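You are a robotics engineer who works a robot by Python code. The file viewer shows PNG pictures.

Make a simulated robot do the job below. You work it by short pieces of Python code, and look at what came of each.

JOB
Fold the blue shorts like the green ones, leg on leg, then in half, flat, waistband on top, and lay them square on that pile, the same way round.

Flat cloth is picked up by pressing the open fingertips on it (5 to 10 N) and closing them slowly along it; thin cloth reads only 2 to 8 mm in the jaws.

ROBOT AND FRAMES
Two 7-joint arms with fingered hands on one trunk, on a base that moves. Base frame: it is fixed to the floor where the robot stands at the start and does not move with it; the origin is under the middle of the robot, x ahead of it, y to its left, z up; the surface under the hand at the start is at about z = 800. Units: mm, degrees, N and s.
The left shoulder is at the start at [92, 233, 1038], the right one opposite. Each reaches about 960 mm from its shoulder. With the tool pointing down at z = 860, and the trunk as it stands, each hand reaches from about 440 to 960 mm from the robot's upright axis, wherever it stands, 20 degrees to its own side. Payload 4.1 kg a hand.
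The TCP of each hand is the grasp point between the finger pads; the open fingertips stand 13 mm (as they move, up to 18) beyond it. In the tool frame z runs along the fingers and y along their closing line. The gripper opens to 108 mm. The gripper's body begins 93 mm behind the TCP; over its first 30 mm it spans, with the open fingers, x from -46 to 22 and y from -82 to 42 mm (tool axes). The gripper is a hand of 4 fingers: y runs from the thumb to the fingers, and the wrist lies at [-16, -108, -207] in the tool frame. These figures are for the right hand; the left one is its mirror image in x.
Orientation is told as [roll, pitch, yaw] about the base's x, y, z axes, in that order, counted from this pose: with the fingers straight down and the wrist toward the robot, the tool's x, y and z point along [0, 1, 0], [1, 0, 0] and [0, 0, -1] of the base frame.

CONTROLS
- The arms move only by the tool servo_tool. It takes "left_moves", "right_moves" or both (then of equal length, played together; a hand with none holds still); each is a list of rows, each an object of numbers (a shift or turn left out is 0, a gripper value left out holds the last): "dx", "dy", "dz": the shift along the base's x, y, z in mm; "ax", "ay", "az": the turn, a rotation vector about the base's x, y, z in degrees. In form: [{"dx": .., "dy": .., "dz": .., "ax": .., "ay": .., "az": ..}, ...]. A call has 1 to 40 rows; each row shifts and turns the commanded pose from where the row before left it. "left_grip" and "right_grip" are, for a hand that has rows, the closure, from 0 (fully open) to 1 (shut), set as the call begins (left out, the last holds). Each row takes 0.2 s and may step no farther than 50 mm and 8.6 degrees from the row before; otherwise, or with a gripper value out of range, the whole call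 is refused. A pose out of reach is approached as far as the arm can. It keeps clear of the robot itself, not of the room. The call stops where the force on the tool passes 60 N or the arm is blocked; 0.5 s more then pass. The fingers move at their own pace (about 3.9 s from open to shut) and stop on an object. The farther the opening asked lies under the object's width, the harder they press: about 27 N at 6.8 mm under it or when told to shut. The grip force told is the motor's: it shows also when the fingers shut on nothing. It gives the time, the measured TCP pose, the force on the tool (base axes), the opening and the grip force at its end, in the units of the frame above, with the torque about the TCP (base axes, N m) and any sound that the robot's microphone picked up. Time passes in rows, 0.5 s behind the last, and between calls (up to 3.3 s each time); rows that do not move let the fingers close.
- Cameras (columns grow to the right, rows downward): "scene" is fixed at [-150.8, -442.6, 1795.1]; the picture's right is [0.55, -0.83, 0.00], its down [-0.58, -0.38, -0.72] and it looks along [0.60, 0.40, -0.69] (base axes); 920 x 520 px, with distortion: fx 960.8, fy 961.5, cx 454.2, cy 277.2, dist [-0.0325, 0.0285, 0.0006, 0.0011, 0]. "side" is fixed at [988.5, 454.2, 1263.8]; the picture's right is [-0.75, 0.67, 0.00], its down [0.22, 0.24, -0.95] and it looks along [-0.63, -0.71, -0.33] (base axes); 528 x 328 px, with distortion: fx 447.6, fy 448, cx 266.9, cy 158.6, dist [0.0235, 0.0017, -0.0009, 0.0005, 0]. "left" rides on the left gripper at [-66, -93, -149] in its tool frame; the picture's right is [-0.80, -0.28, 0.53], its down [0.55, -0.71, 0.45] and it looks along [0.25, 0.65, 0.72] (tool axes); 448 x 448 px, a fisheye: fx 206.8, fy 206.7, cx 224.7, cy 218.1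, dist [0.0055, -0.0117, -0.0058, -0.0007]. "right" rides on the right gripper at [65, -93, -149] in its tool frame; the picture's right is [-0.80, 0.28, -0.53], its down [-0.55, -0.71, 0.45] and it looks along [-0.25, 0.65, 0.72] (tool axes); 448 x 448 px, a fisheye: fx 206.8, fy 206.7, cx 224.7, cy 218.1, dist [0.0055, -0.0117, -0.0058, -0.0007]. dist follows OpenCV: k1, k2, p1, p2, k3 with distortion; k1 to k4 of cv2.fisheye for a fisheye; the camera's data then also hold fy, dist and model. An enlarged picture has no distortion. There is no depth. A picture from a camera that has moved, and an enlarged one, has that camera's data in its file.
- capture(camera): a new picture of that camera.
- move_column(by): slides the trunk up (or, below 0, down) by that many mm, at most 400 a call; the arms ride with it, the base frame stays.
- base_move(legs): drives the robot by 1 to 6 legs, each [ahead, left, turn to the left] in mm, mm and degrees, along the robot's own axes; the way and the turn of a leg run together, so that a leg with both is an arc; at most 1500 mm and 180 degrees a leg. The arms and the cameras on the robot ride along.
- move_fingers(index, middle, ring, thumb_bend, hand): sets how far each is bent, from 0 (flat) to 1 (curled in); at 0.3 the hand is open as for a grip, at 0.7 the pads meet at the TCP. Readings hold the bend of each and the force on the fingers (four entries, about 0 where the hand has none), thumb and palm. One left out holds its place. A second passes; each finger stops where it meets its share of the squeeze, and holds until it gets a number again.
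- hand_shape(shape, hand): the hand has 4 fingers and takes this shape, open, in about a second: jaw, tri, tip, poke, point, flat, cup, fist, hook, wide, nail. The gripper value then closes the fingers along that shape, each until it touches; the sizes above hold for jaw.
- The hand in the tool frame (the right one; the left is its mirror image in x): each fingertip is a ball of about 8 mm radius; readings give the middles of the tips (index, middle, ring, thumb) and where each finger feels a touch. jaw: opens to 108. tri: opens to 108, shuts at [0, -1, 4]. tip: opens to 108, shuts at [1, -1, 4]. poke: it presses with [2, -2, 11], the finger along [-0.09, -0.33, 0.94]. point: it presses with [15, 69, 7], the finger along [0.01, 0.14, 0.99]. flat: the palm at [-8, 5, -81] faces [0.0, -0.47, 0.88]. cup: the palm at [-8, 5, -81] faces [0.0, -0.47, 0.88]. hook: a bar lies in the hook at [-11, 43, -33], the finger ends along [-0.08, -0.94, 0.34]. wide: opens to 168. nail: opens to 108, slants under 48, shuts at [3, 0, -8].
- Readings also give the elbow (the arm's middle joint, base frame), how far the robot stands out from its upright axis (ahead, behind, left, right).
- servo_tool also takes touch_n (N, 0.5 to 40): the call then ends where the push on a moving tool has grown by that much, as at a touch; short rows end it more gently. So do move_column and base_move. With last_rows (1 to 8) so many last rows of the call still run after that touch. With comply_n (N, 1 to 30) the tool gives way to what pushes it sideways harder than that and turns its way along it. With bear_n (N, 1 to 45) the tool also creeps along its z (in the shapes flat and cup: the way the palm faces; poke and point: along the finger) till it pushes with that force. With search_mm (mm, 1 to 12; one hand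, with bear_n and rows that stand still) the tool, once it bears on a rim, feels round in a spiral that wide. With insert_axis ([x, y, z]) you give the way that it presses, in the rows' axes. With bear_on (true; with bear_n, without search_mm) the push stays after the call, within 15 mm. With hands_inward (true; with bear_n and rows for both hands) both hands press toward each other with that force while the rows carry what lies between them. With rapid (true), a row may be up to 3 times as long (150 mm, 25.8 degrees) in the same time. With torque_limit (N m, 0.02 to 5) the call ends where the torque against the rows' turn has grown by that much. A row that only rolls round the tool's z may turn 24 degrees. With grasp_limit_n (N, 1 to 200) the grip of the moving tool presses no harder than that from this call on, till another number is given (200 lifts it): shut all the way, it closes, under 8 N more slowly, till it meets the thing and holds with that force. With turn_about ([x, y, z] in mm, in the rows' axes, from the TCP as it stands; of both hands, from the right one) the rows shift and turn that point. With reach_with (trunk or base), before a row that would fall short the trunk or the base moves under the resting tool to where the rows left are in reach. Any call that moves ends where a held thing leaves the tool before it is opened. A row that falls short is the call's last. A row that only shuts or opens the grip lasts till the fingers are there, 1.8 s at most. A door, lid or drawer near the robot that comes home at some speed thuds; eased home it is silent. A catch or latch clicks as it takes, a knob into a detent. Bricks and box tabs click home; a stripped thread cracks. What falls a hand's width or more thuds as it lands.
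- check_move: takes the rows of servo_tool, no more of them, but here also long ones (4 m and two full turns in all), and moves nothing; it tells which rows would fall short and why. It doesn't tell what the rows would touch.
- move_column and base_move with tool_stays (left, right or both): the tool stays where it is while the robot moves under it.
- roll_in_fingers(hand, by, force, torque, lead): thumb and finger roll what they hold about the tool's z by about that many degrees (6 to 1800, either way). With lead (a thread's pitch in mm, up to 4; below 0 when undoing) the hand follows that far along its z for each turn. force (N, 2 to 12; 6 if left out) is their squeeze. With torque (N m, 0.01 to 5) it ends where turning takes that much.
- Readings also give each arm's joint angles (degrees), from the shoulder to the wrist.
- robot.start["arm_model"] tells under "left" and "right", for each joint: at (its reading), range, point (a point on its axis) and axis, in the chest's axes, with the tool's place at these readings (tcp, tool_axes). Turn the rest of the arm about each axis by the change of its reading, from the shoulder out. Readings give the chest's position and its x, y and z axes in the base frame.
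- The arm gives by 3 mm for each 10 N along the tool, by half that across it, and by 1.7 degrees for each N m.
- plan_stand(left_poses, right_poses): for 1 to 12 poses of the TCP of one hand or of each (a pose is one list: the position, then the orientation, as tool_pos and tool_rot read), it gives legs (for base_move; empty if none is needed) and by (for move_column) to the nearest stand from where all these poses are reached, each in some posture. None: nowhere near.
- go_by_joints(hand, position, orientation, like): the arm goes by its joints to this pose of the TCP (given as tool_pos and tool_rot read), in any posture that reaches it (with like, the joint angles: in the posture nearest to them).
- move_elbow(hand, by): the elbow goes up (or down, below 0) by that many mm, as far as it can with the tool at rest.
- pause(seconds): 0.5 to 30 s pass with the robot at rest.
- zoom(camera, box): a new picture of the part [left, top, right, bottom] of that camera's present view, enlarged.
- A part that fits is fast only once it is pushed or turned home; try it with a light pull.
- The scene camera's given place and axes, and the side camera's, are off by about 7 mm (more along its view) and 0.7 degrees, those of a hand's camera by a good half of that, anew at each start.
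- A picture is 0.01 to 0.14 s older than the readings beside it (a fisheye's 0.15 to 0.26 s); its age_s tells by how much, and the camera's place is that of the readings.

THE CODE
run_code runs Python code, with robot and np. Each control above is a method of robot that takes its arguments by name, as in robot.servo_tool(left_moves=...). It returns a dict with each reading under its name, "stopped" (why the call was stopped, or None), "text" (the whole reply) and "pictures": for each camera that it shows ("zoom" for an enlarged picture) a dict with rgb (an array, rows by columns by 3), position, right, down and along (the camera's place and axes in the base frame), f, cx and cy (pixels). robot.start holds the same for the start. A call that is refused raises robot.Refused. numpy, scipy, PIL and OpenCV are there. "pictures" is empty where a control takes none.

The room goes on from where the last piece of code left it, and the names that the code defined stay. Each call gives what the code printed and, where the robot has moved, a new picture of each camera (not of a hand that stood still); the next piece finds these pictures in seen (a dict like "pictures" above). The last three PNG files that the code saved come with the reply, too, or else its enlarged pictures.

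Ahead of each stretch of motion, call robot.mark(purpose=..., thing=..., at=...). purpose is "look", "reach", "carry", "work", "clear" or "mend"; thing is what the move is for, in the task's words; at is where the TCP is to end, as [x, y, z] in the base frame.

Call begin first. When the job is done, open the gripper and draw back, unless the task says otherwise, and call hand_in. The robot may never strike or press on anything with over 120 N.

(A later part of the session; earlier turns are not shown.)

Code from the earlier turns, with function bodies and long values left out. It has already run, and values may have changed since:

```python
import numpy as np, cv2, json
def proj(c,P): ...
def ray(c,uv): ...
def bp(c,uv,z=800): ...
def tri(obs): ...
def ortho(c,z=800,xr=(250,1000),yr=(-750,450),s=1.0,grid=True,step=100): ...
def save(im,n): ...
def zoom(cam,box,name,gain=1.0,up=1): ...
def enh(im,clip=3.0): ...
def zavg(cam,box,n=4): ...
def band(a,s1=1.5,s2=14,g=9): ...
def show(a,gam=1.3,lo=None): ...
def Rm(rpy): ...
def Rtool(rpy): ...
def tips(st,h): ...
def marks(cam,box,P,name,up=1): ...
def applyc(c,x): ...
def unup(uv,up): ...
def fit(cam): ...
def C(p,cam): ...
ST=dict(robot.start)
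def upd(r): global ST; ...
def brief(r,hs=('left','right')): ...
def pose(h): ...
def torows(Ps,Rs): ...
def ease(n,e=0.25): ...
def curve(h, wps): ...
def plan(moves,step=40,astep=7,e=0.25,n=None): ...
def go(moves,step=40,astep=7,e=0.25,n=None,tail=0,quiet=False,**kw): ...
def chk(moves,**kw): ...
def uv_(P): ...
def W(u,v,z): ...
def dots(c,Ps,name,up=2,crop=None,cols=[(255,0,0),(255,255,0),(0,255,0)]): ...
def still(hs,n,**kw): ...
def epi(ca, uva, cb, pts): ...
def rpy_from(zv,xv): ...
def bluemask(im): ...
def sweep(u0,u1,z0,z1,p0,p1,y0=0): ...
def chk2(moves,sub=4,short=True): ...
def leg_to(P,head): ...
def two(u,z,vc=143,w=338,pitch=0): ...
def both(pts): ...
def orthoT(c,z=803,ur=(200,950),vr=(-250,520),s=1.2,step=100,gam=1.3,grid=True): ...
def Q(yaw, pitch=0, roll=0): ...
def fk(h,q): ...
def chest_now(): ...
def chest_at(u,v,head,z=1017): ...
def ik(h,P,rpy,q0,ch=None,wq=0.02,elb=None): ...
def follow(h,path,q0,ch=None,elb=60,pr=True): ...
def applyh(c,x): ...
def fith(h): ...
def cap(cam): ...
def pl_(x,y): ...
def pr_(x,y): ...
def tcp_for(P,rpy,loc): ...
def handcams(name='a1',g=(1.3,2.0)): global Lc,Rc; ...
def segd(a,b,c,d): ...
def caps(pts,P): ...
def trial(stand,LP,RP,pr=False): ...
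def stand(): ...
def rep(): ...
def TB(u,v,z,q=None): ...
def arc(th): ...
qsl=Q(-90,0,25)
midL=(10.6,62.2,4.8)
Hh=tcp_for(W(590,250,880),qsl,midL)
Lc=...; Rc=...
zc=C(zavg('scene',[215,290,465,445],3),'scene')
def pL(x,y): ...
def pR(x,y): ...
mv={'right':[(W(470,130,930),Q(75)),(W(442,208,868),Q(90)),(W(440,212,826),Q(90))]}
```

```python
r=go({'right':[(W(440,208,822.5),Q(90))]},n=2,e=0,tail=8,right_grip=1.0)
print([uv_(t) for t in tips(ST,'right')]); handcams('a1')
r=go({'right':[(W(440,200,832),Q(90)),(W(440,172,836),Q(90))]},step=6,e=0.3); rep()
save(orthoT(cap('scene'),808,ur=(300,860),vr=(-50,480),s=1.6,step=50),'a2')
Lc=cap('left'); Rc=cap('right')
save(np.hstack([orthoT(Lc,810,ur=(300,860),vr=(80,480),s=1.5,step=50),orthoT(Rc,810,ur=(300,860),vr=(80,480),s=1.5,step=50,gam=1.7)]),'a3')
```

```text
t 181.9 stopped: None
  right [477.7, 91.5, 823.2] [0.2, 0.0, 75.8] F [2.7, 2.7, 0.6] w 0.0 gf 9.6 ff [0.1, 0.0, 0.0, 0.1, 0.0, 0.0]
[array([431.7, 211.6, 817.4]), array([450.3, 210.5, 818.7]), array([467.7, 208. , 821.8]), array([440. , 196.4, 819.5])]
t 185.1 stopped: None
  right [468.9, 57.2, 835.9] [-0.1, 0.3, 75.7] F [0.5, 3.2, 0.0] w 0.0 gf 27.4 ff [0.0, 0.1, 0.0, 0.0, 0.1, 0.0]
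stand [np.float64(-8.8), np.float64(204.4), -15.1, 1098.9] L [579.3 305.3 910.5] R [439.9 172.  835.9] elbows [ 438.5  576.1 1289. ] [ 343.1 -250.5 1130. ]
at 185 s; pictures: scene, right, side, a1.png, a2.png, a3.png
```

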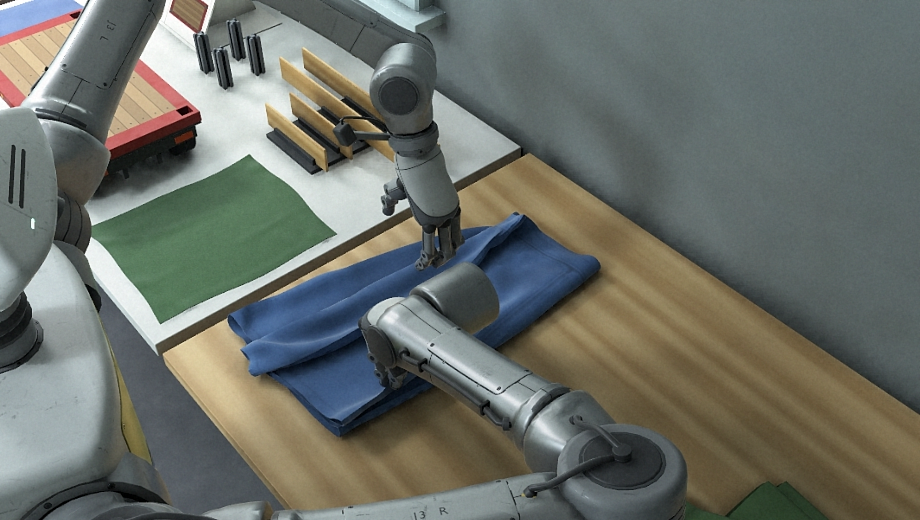

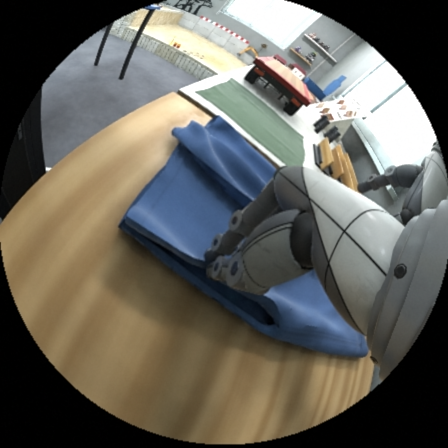

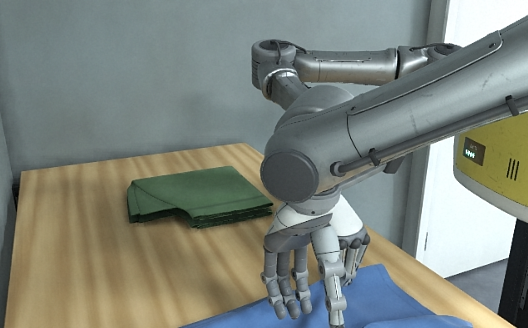

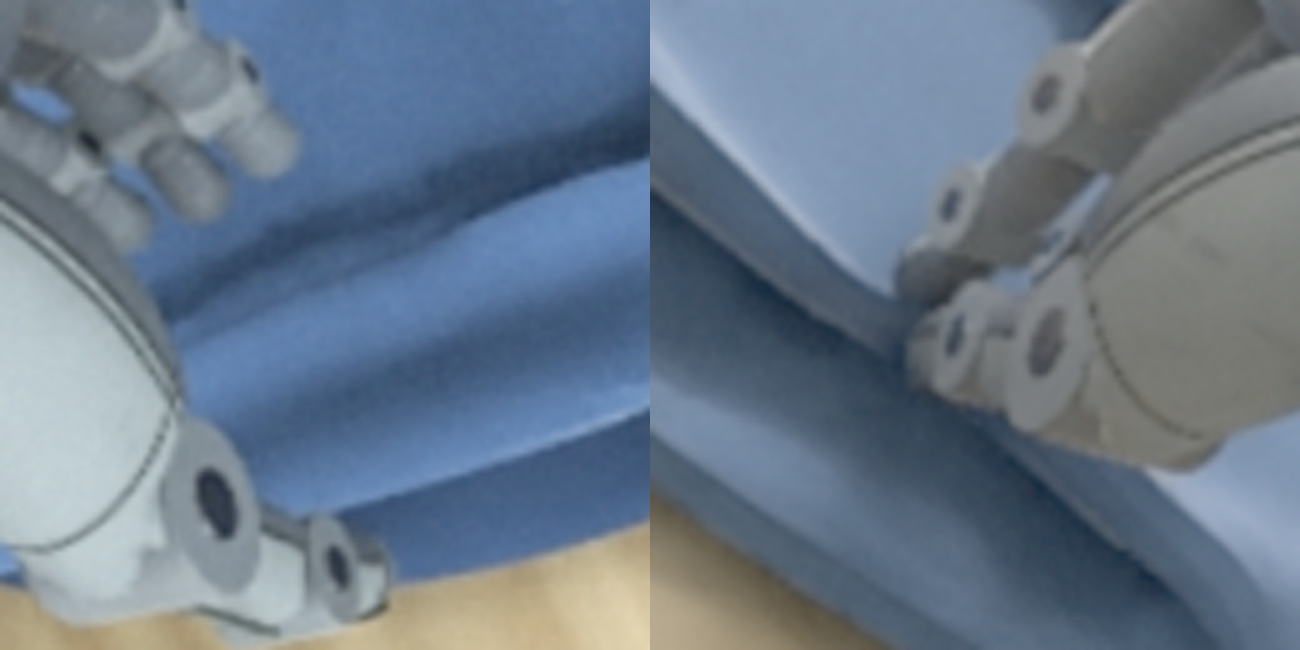

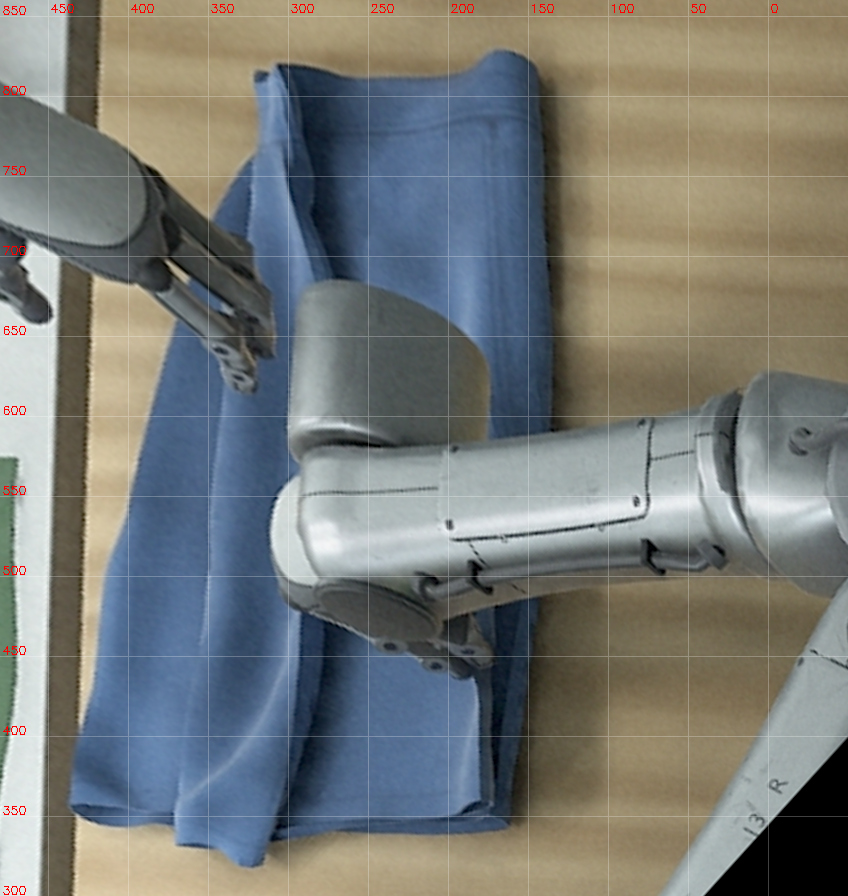

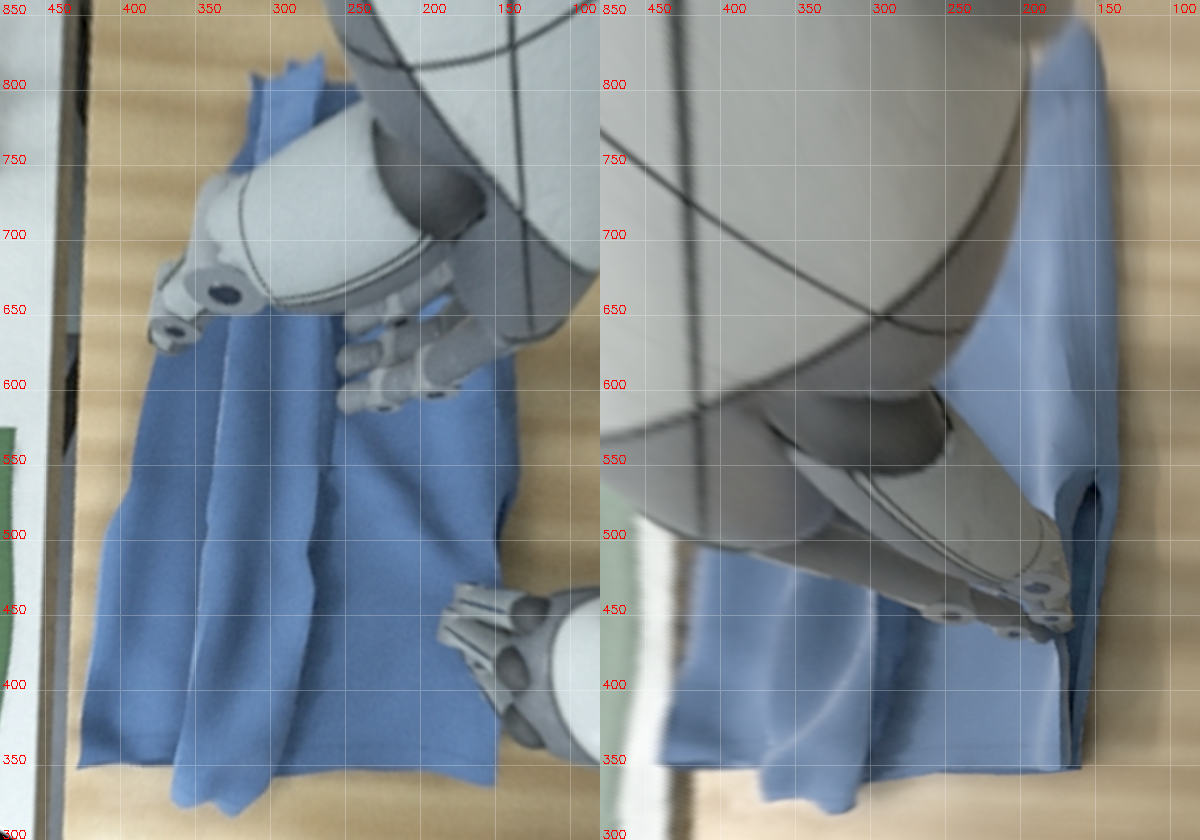

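```python
def TF(u,v,z,q=None): q=qsl if q is None else q; return (tcp_for(W(u,v,z),q,midL),q)
m1={'left':[TF(625,232,868),TF(632,232,835),TF(632,236,819)],'right':[(W(440,172,834),Q(90)),(W(440,172,830),Q(90)),(W(440,172,828),Q(90))]}
m2={'left':[TF(628,290,818.5),TF(612,362,818.5)]}
m3={'left':[TF(540,378,818.5),TF(450,392,818.5),TF(385,405,820)]}
if chk2({'left':m1['left']+m2['left']+m3['left']}):
    robot.mark(purpose='mend',thing='turned-back side seam of the blue shorts, swept flat',at=[float(x) for x in m3['left'][-1][0]])
    r=go(m1,step=12,e=0.3,left_grip=0.0,tail=1); print([uv_(t) for t in tips(ST,'left')])
    r=go(m2,step=12,e=0.2); print([uv_(t) for t in tips(ST,'left')]); rep()
    save(orthoT(cap('scene'),808,ur=(300,860),vr=(-50,480),s=1.6,step=50),'a2')
```

```text
every row is in reach
t 188.1 stopped: None
  left [673.9, 126.6, 850.3] [-0.1, 25.0, -104.3] F [-0.1, -0.5, 1.1] w 105.8 gf 0.0 ff [0.0, 0.0, 0.0, 0.0, 0.0, 0.1]
  right [469.3, 57.0, 827.8] [0.0, -0.3, 75.3] F [0.5, 1.6, 0.6] w 0.0 gf 27.4 ff [0.0, 0.0, 0.0, 0.1, 0.0, 0.0]
[array([612.2, 236.9, 820.4]), array([632.1, 235.7, 819.6]), array([649.8, 234. , 822.7]), array([627.4, 346.6, 874.8])]
t 191.1 stopped: None
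  left [685.9, 253.8, 849.1] [0.3, 25.1, -104.6] F [-0.4, -2.0, 0.0] w 105.8 gf 0.1 ff [0.0, 0.0, 0.2, 0.0, 0.0, 0.1]
[array([592. , 363.3, 819.1]), array([611.9, 361.9, 818.3]), array([629.5, 360. , 821.6]), array([607.7, 472.7, 873.8])]
stand [np.float64(-8.8), np.float64(204.4), -15.1, 1098.7] L [601.2 416.4 849.1] R [440.5 172.  827.9] elbows [ 414.1  639.1 1248. ] [ 342.4 -251.8 1122. ]
at 191 s; pictures: scene, right, left, side, a2.png
```

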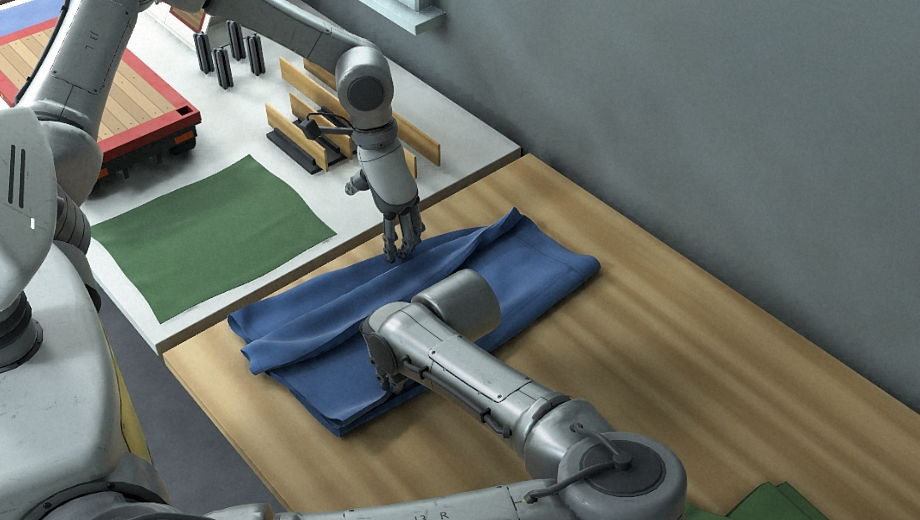

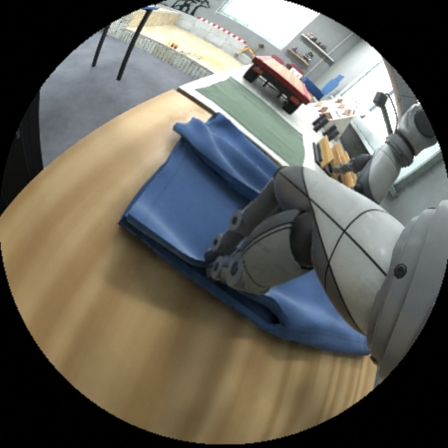

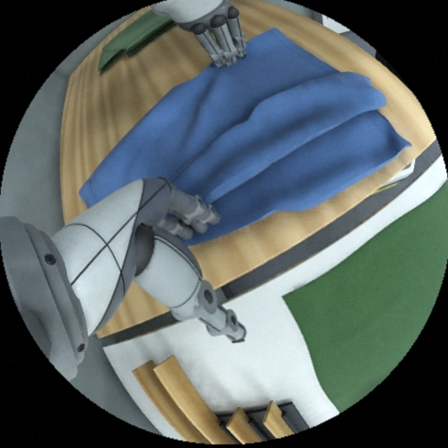

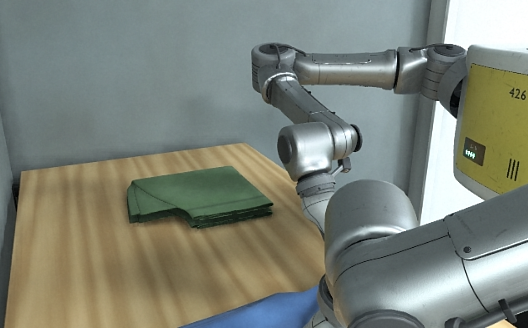

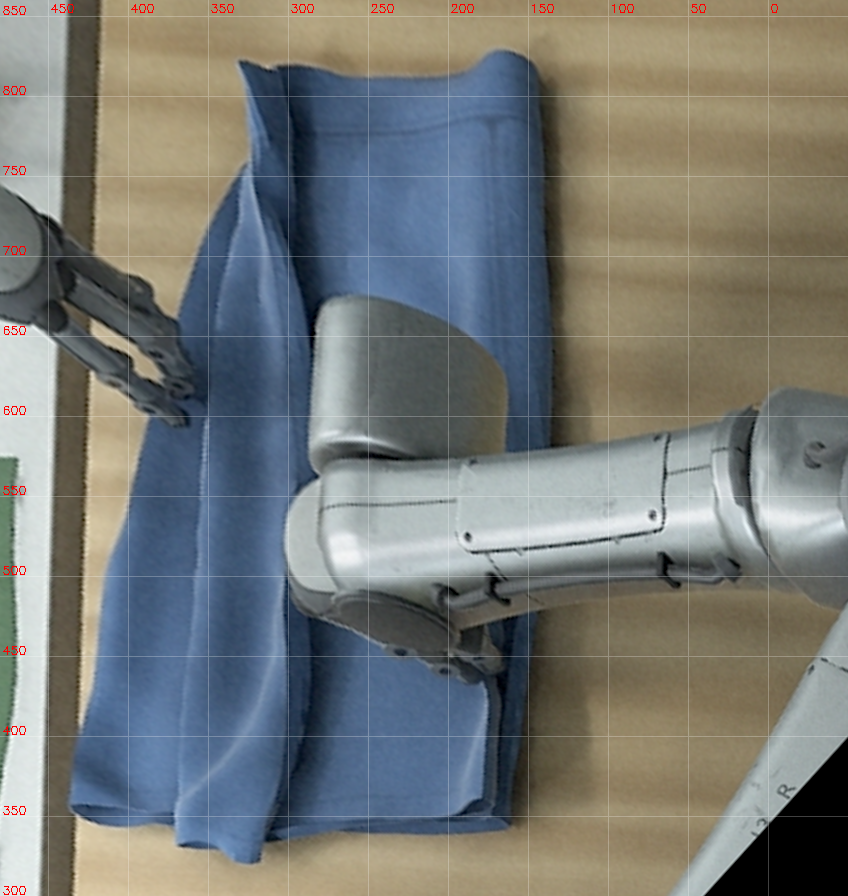

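```python
robot.mark(purpose='mend',thing='turned-back side seam of the blue shorts, taken by its edge',at=[float(x) for x in W(400,296,823)])
r=go({'right':[(W(440,172,829),Q(90))],'left':[(pose('left')[0]+np.array([0,0,40]),qsl)]},n=5,e=0.3,right_grip=0.62,left_grip=0.62,quiet=True)
mv={'right':[(W(438,176,872),Q(90)),(W(415,250,885),Q(90)),(W(400,296,872),Q(90))],'left':[(W(612,390,900),Q(-90,0,17)),(W(632,320,892),Q(-90,0,5)),(W(640,290,872),Q(-90))]}
if chk2(mv):
    r=go(mv,step=22,astep=5,e=0.3); rep()
    sc=cap('scene'); Lc=cap('left'); Rc=cap('right')
    save(np.hstack([orthoT(Lc,815,ur=(300,860),vr=(130,480),s=1.6,step=50),orthoT(Rc,815,ur=(300,860),vr=(130,480),s=1.6,step=50,gam=1.7)]),'a3')
    zc=C(zavg('scene',[215,190,545,400],2),'scene'); save(band(zc['avg'],0.8,10,3),'a1')
```

```text
every row is in reach
t 195.6 stopped: None
  right [460.9, 186.9, 872.1] [0.1, -0.1, 75.8] F [-0.1, 1.1, -0.3] w 41.7 gf 0.1 ff [0.0, 0.0, 0.1, 0.0, 0.1, 0.0]
  left [693.0, 121.9, 871.9] [-0.2, 0.2, -104.5] F [0.1, -0.2, 0.5] w 39.8 gf 0.1 ff [0.0, 0.1, 0.0, 0.0, 0.0, 0.1]
stand [np.float64(-8.8), np.float64(204.4), -15.1, 1099.2] L [640.9 290.4 871.9] R [399.9 295.6 872.1] elbows [ 440.8  627.3 1199. ] [ 386.8 -151.6 1140. ]
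at 196 s; pictures: scene, right, left, side, a3.png, a1.png
```

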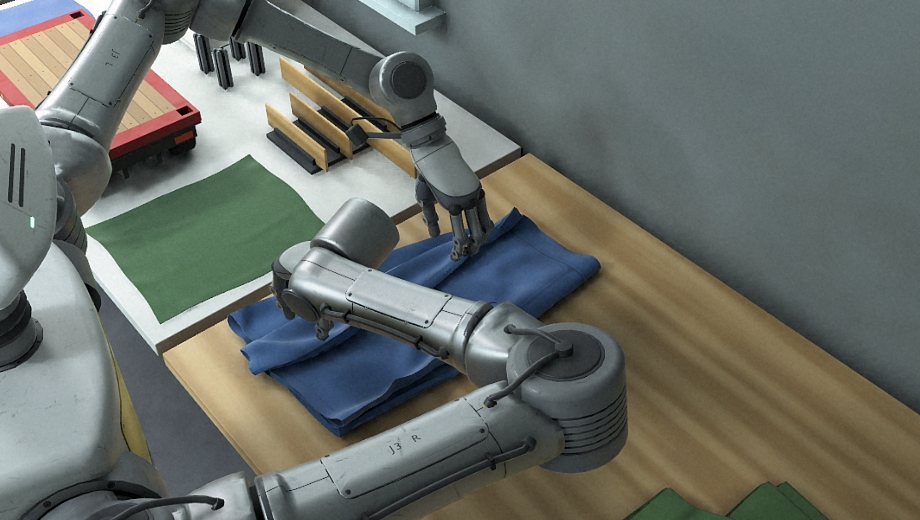

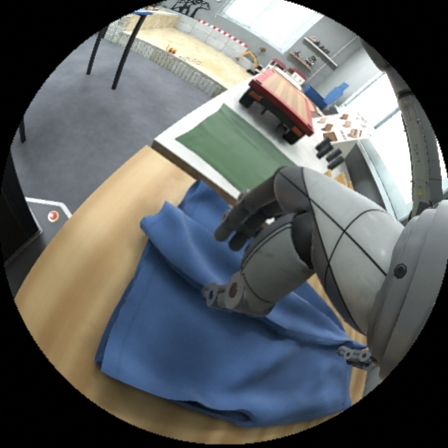

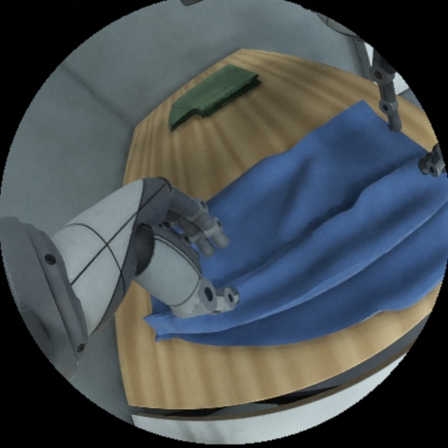

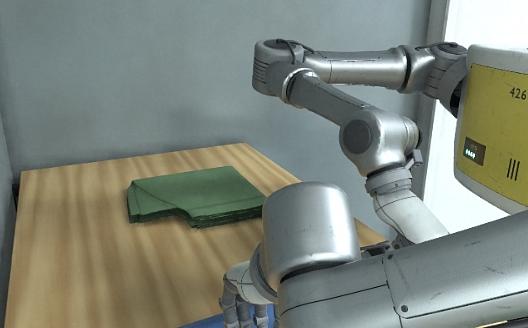

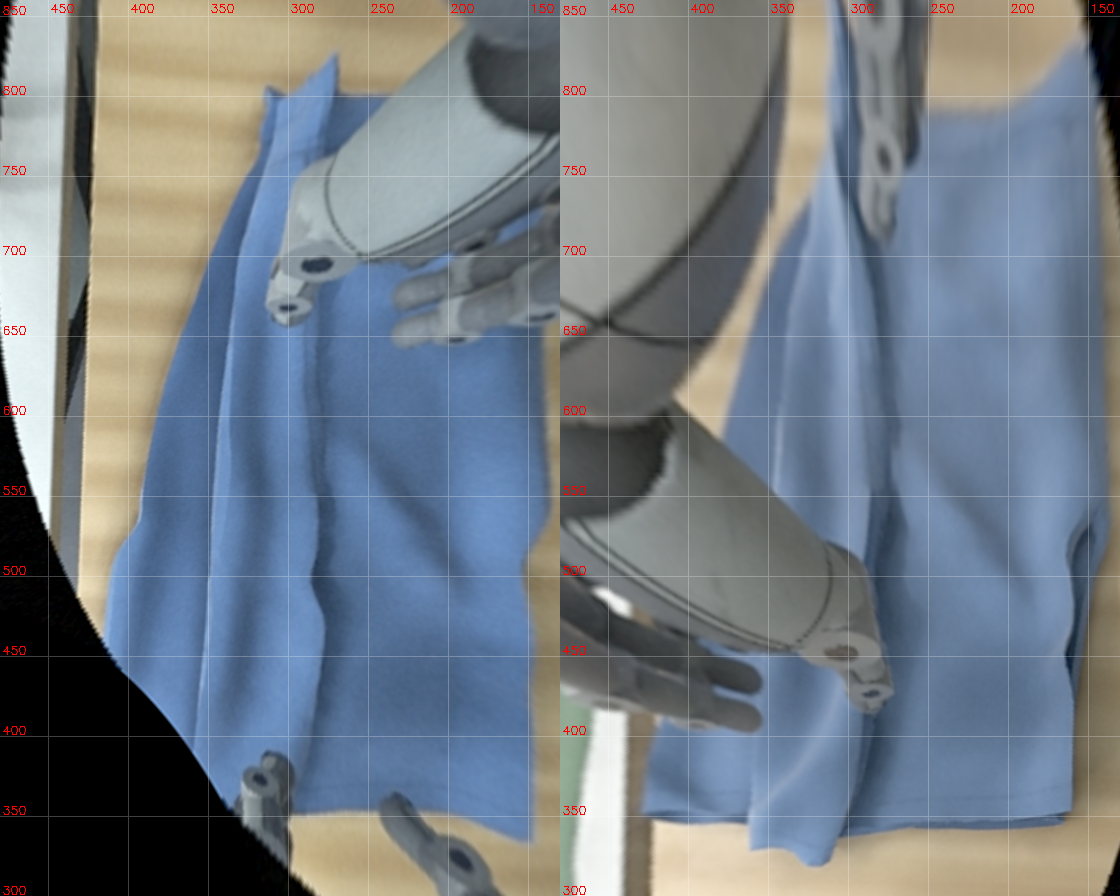

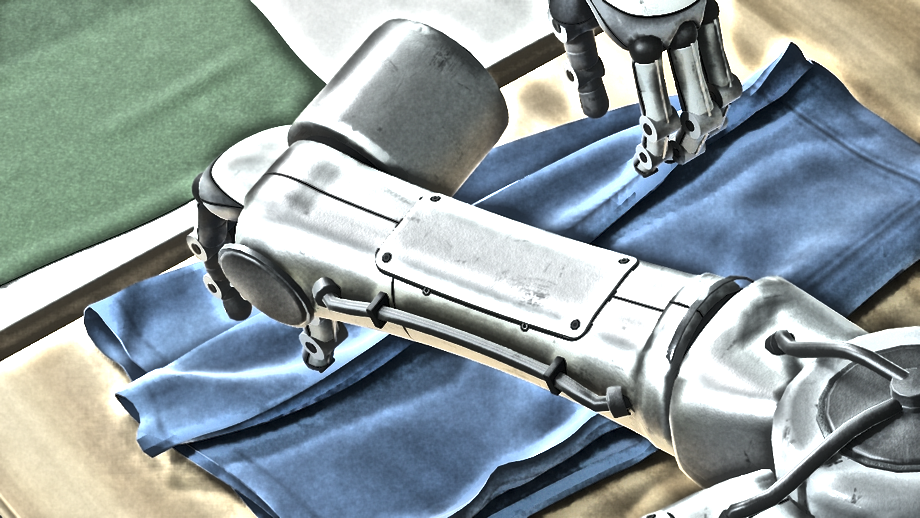

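```python
r=go({'right':[(W(408,297,845),Q(90)),(W(408,297,820.5),Q(90))],'left':[(W(645,291,845),Q(-90)),(W(645,291,820),Q(-90))]},step=12,e=0.35)
print([uv_(t) for t in tips(ST,'right')]);print([uv_(t) for t in tips(ST,'left')])
handcams('a1',(1.5,1.7))
r=still(['left','right'],8,left_grip=1.0,right_grip=1.0)
handcams('a2',(1.5,1.7))
```

```text
t 197.9 stopped: None
  right [468.5, 187.1, 820.6] [0.2, -0.1, 75.3] F [-0.4, 1.3, 1.0] w 42.3 gf 0.0 ff [0.0, 0.1, 0.1, 0.0, 0.1, 0.0]
  left [695.9, 120.8, 820.8] [0.3, 0.2, -104.5] F [-0.3, 0.3, 1.0] w 39.8 gf 0.2 ff [0.0, 0.0, 0.1, 0.1, 0.0, 0.1]
[array([399.7, 325.9, 816.8]), array([417.5, 325.7, 816.4]), array([434.5, 327.2, 820.5]), array([409.1, 268.6, 818.3])]
[array([635.8, 262.1, 816.9]), array([653.7, 261.4, 816.6]), array([671.6, 261.3, 820.8]), array([645.7, 319.2, 817.4])]
t 202.2 stopped: None
  left [695.9, 120.6, 821.3] [0.3, 0.2, -104.5] F [0.4, -0.7, 2.1] w 0.0 gf 26.9 ff [0.0, 0.1, 0.0, 0.0, 0.1, 0.1]
  right [468.6, 186.9, 820.9] [0.1, -0.1, 75.3] F [0.2, 0.6, 1.7] w 0.0 gf 26.7 ff [0.1, 0.1, 0.1, 0.0, 0.0, 0.0]
at 202 s; pictures: scene, right, left, side, a1.png, a2.png
```

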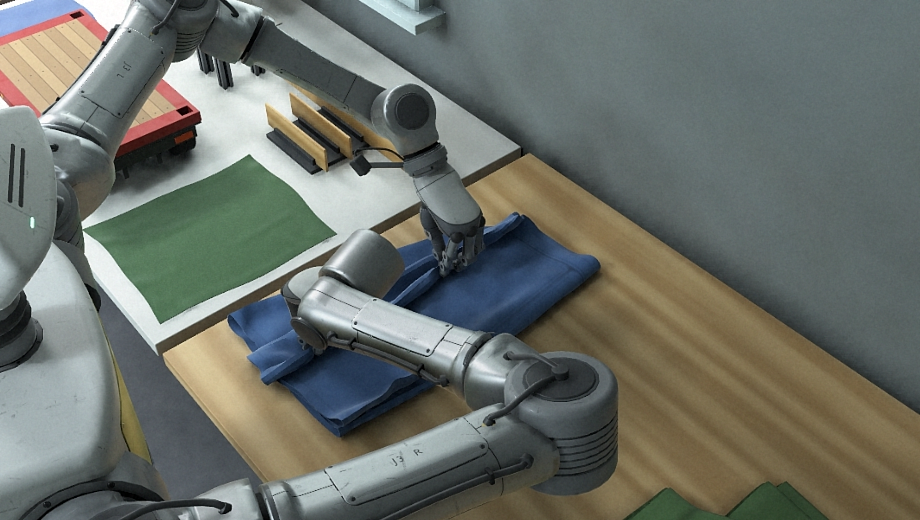

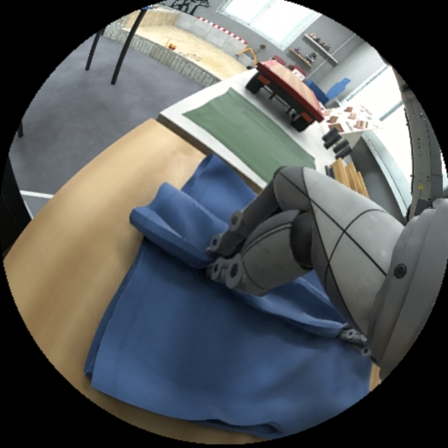

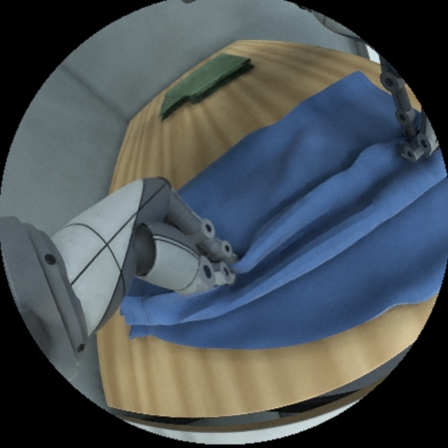

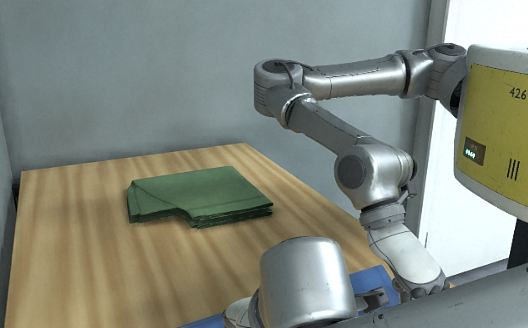

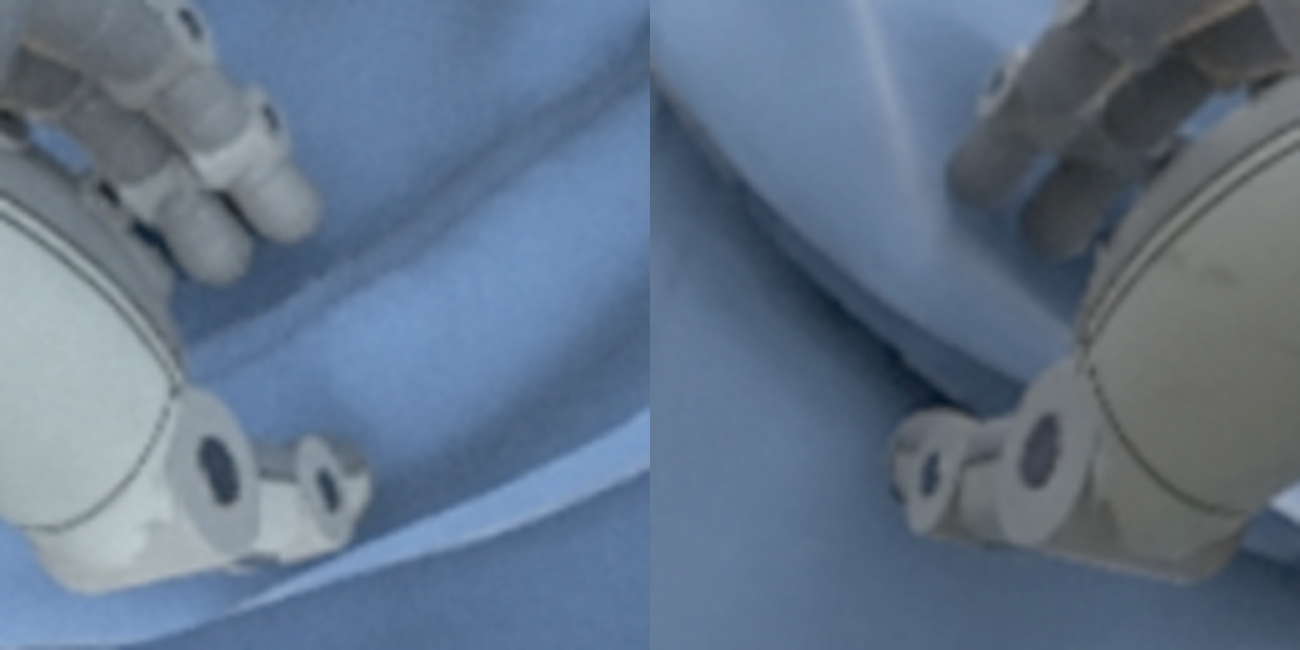

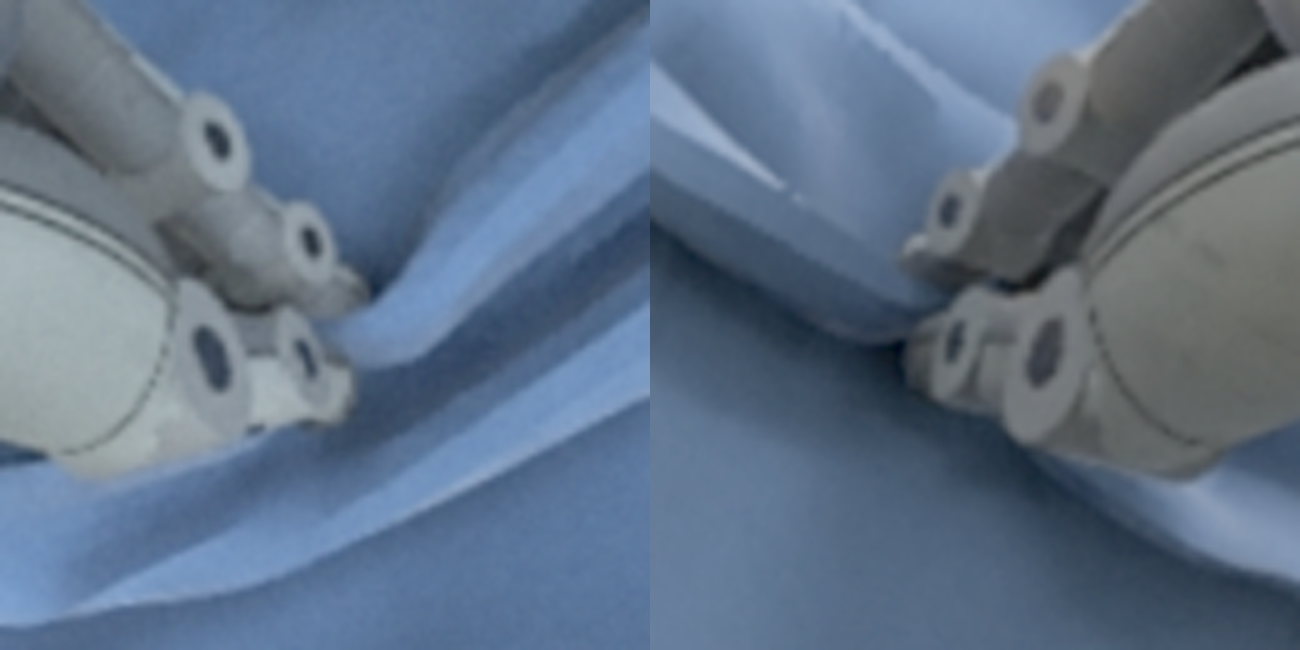

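```python
mv={'right':[(W(409,312,848),Q(90,0,-3)),(W(410,350,860),Q(90,0,-10)),(W(412,385,850),Q(90,0,-16)),(W(413,404,836),Q(90,0,-20))],
    'left':[(W(645,302,843),Q(-90,0,-3)),(W(645,325,852),Q(-90,0,-10)),(W(645,346,845),Q(-90,0,-16)),(W(645,358,834),Q(-90,0,-20))]}
if chk2(mv):
    robot.mark(purpose='mend',thing='side seam of the blue shorts, turned out flat',at=[float(x) for x in W(413,404,836)])
    r=go(mv,step=10,astep=3,e=0.3); rep()
    sc=cap('scene'); Lc=cap('left'); Rc=cap('right')
    save(np.hstack([orthoT(Lc,812,ur=(300,860),vr=(110,480),s=1.6,step=50),orthoT(Rc,812,ur=(300,860),vr=(110,480),s=1.6,step=50,gam=1.7)]),'a3')
```

```text
every row is in reach
t 206.1 stopped: None
  right [500.6, 288.2, 835.5] [-0.3, 20.2, 75.6] F [-1.1, 1.1, -0.1] w 0.0 gf 27.0 ff [0.1, 0.1, 0.0, 0.0, 0.0, 0.0]
  left [713.3, 186.5, 833.6] [-0.2, -19.7, -104.4] F [0.2, -1.3, -0.1] w 0.0 gf 27.3 ff [0.0, 0.0, 0.1, 0.0, 0.0, 0.1]
stand [np.float64(-8.8), np.float64(204.4), -15.1, 1098.1] L [644.5 358.  833.6] R [413.2 403.6 835.5] elbows [ 393.1  692.5 1125. ] [ 389.7   42.3 1164. ]
at 206 s; pictures: scene, right, left, side, a3.png
```

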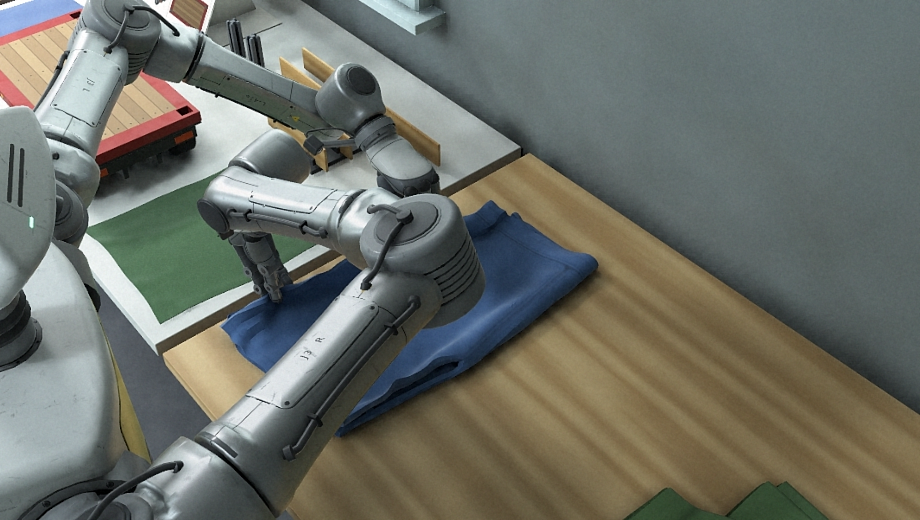

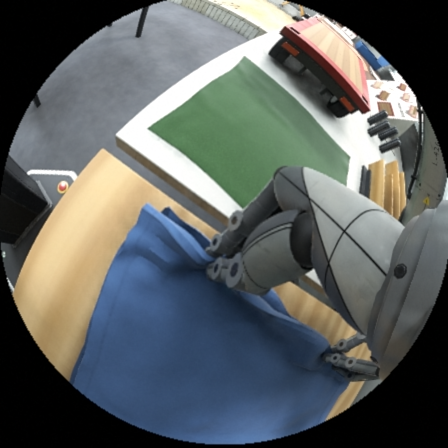

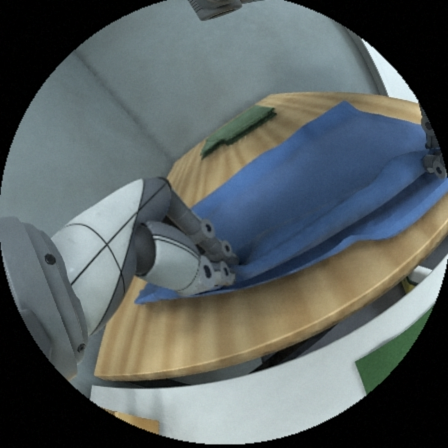

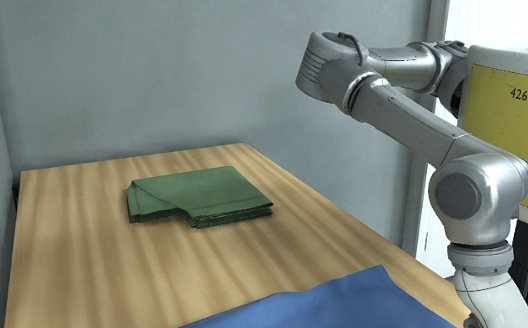

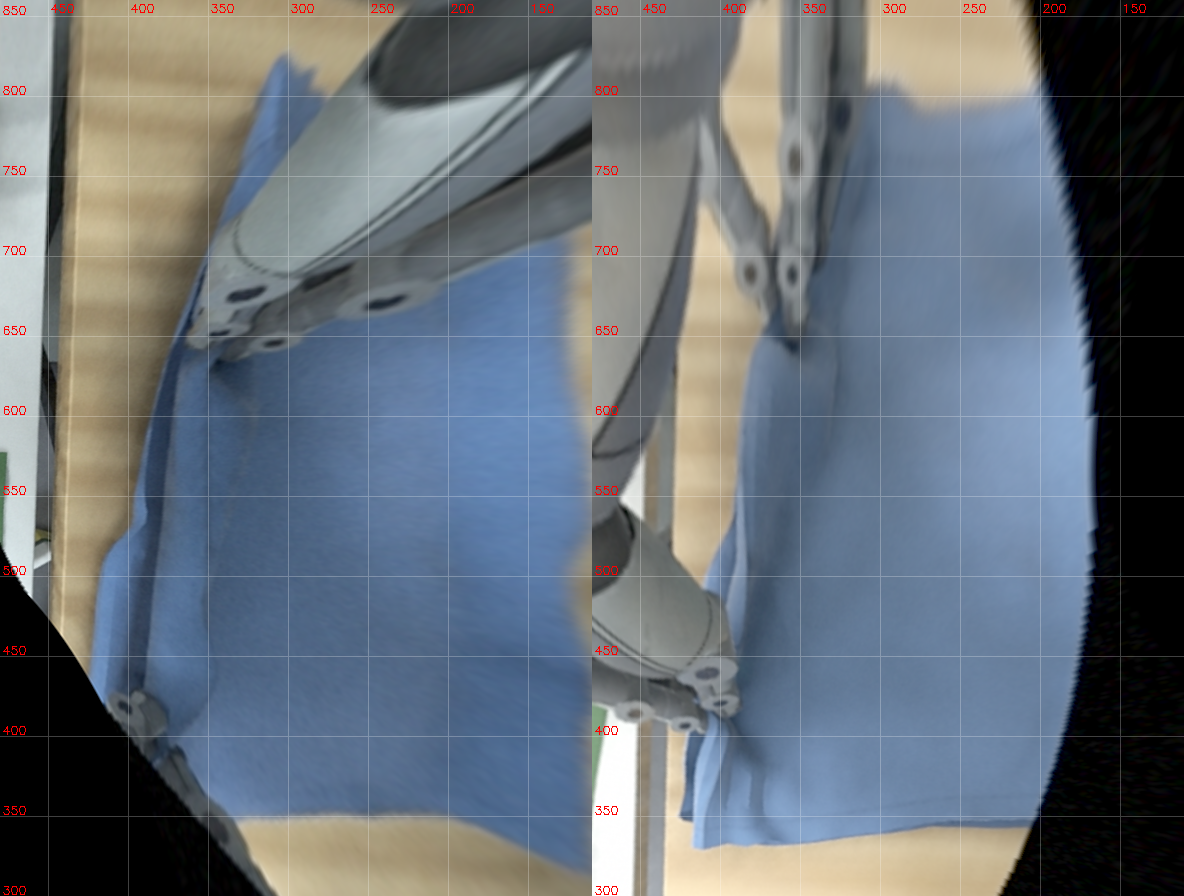

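```python
r=go({'right':[(W(413,406,828),Q(90,0,-20))],'left':[(W(645,359,827),Q(-90,0,-20))]},n=2,e=0,quiet=True)
robot.mark(purpose='clear',thing='side seam of the blue shorts',at=[float(x) for x in W(413,410,885)])
r=go({'right':[(W(413,409,831),Q(90,0,-20))],'left':[(W(645,362,830),Q(-90,0,-20))]},n=5,e=0,left_grip=0.62,right_grip=0.62,quiet=True)
mv={'right':[(W(413,412,880),Q(90,0,-12)),(W(520,230,930),Q(60)),(W(735,95,930),Q(20))],'left':[(W(645,366,880),Q(-90,0,-12)),(W(700,350,920),Q(-55)),(W(765,325,930),Q(-20))]}
if chk2(mv):
    robot.mark(purpose='reach',thing='waistband of the blue shorts',at=[float(x) for x in W(790,165,815)])
    r=go(mv,step=30,astep=7,e=0.3,left_grip=0.3,right_grip=0.3); rep()
    sc=cap('scene'); Lc=cap('left'); Rc=cap('right')
    save(orthoT(sc,808,ur=(300,860),vr=(-50,480),s=1.6,step=50),'a1')
    save(np.hstack([orthoT(Lc,812,ur=(500,880),vr=(80,440),s=2,step=50),orthoT(Rc,812,ur=(500,880),vr=(80,440),s=2,step=50,gam=1.7)]),'a3')
```

```text
every row is in reach
t 215.6 stopped: None
  right [736.0, -91.3, 930.6] [-0.2, 0.3, 5.5] F [2.1, 2.2, 0.0] w 77.8 gf 0.1 ff [0.0, 0.0, 0.0, 0.1, 0.0, 0.0]
  left [821.4, 124.8, 930.9] [0.0, -0.1, -34.5] F [-0.4, -1.4, 0.0] w 76.4 gf 0.1 ff [0.1, 0.1, 0.0, 0.0, 0.0, 0.0]
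stand [np.float64(-8.8), np.float64(204.4), -15.1, 1099.5] L [764.6 325.2 930.9] R [735.6  94.6 930.6] elbows [451.1 466.8 897. ] [ 373.9 -177.6 1178. ]
at 216 s; pictures: scene, right, left, side, a1.png, a3.png
```

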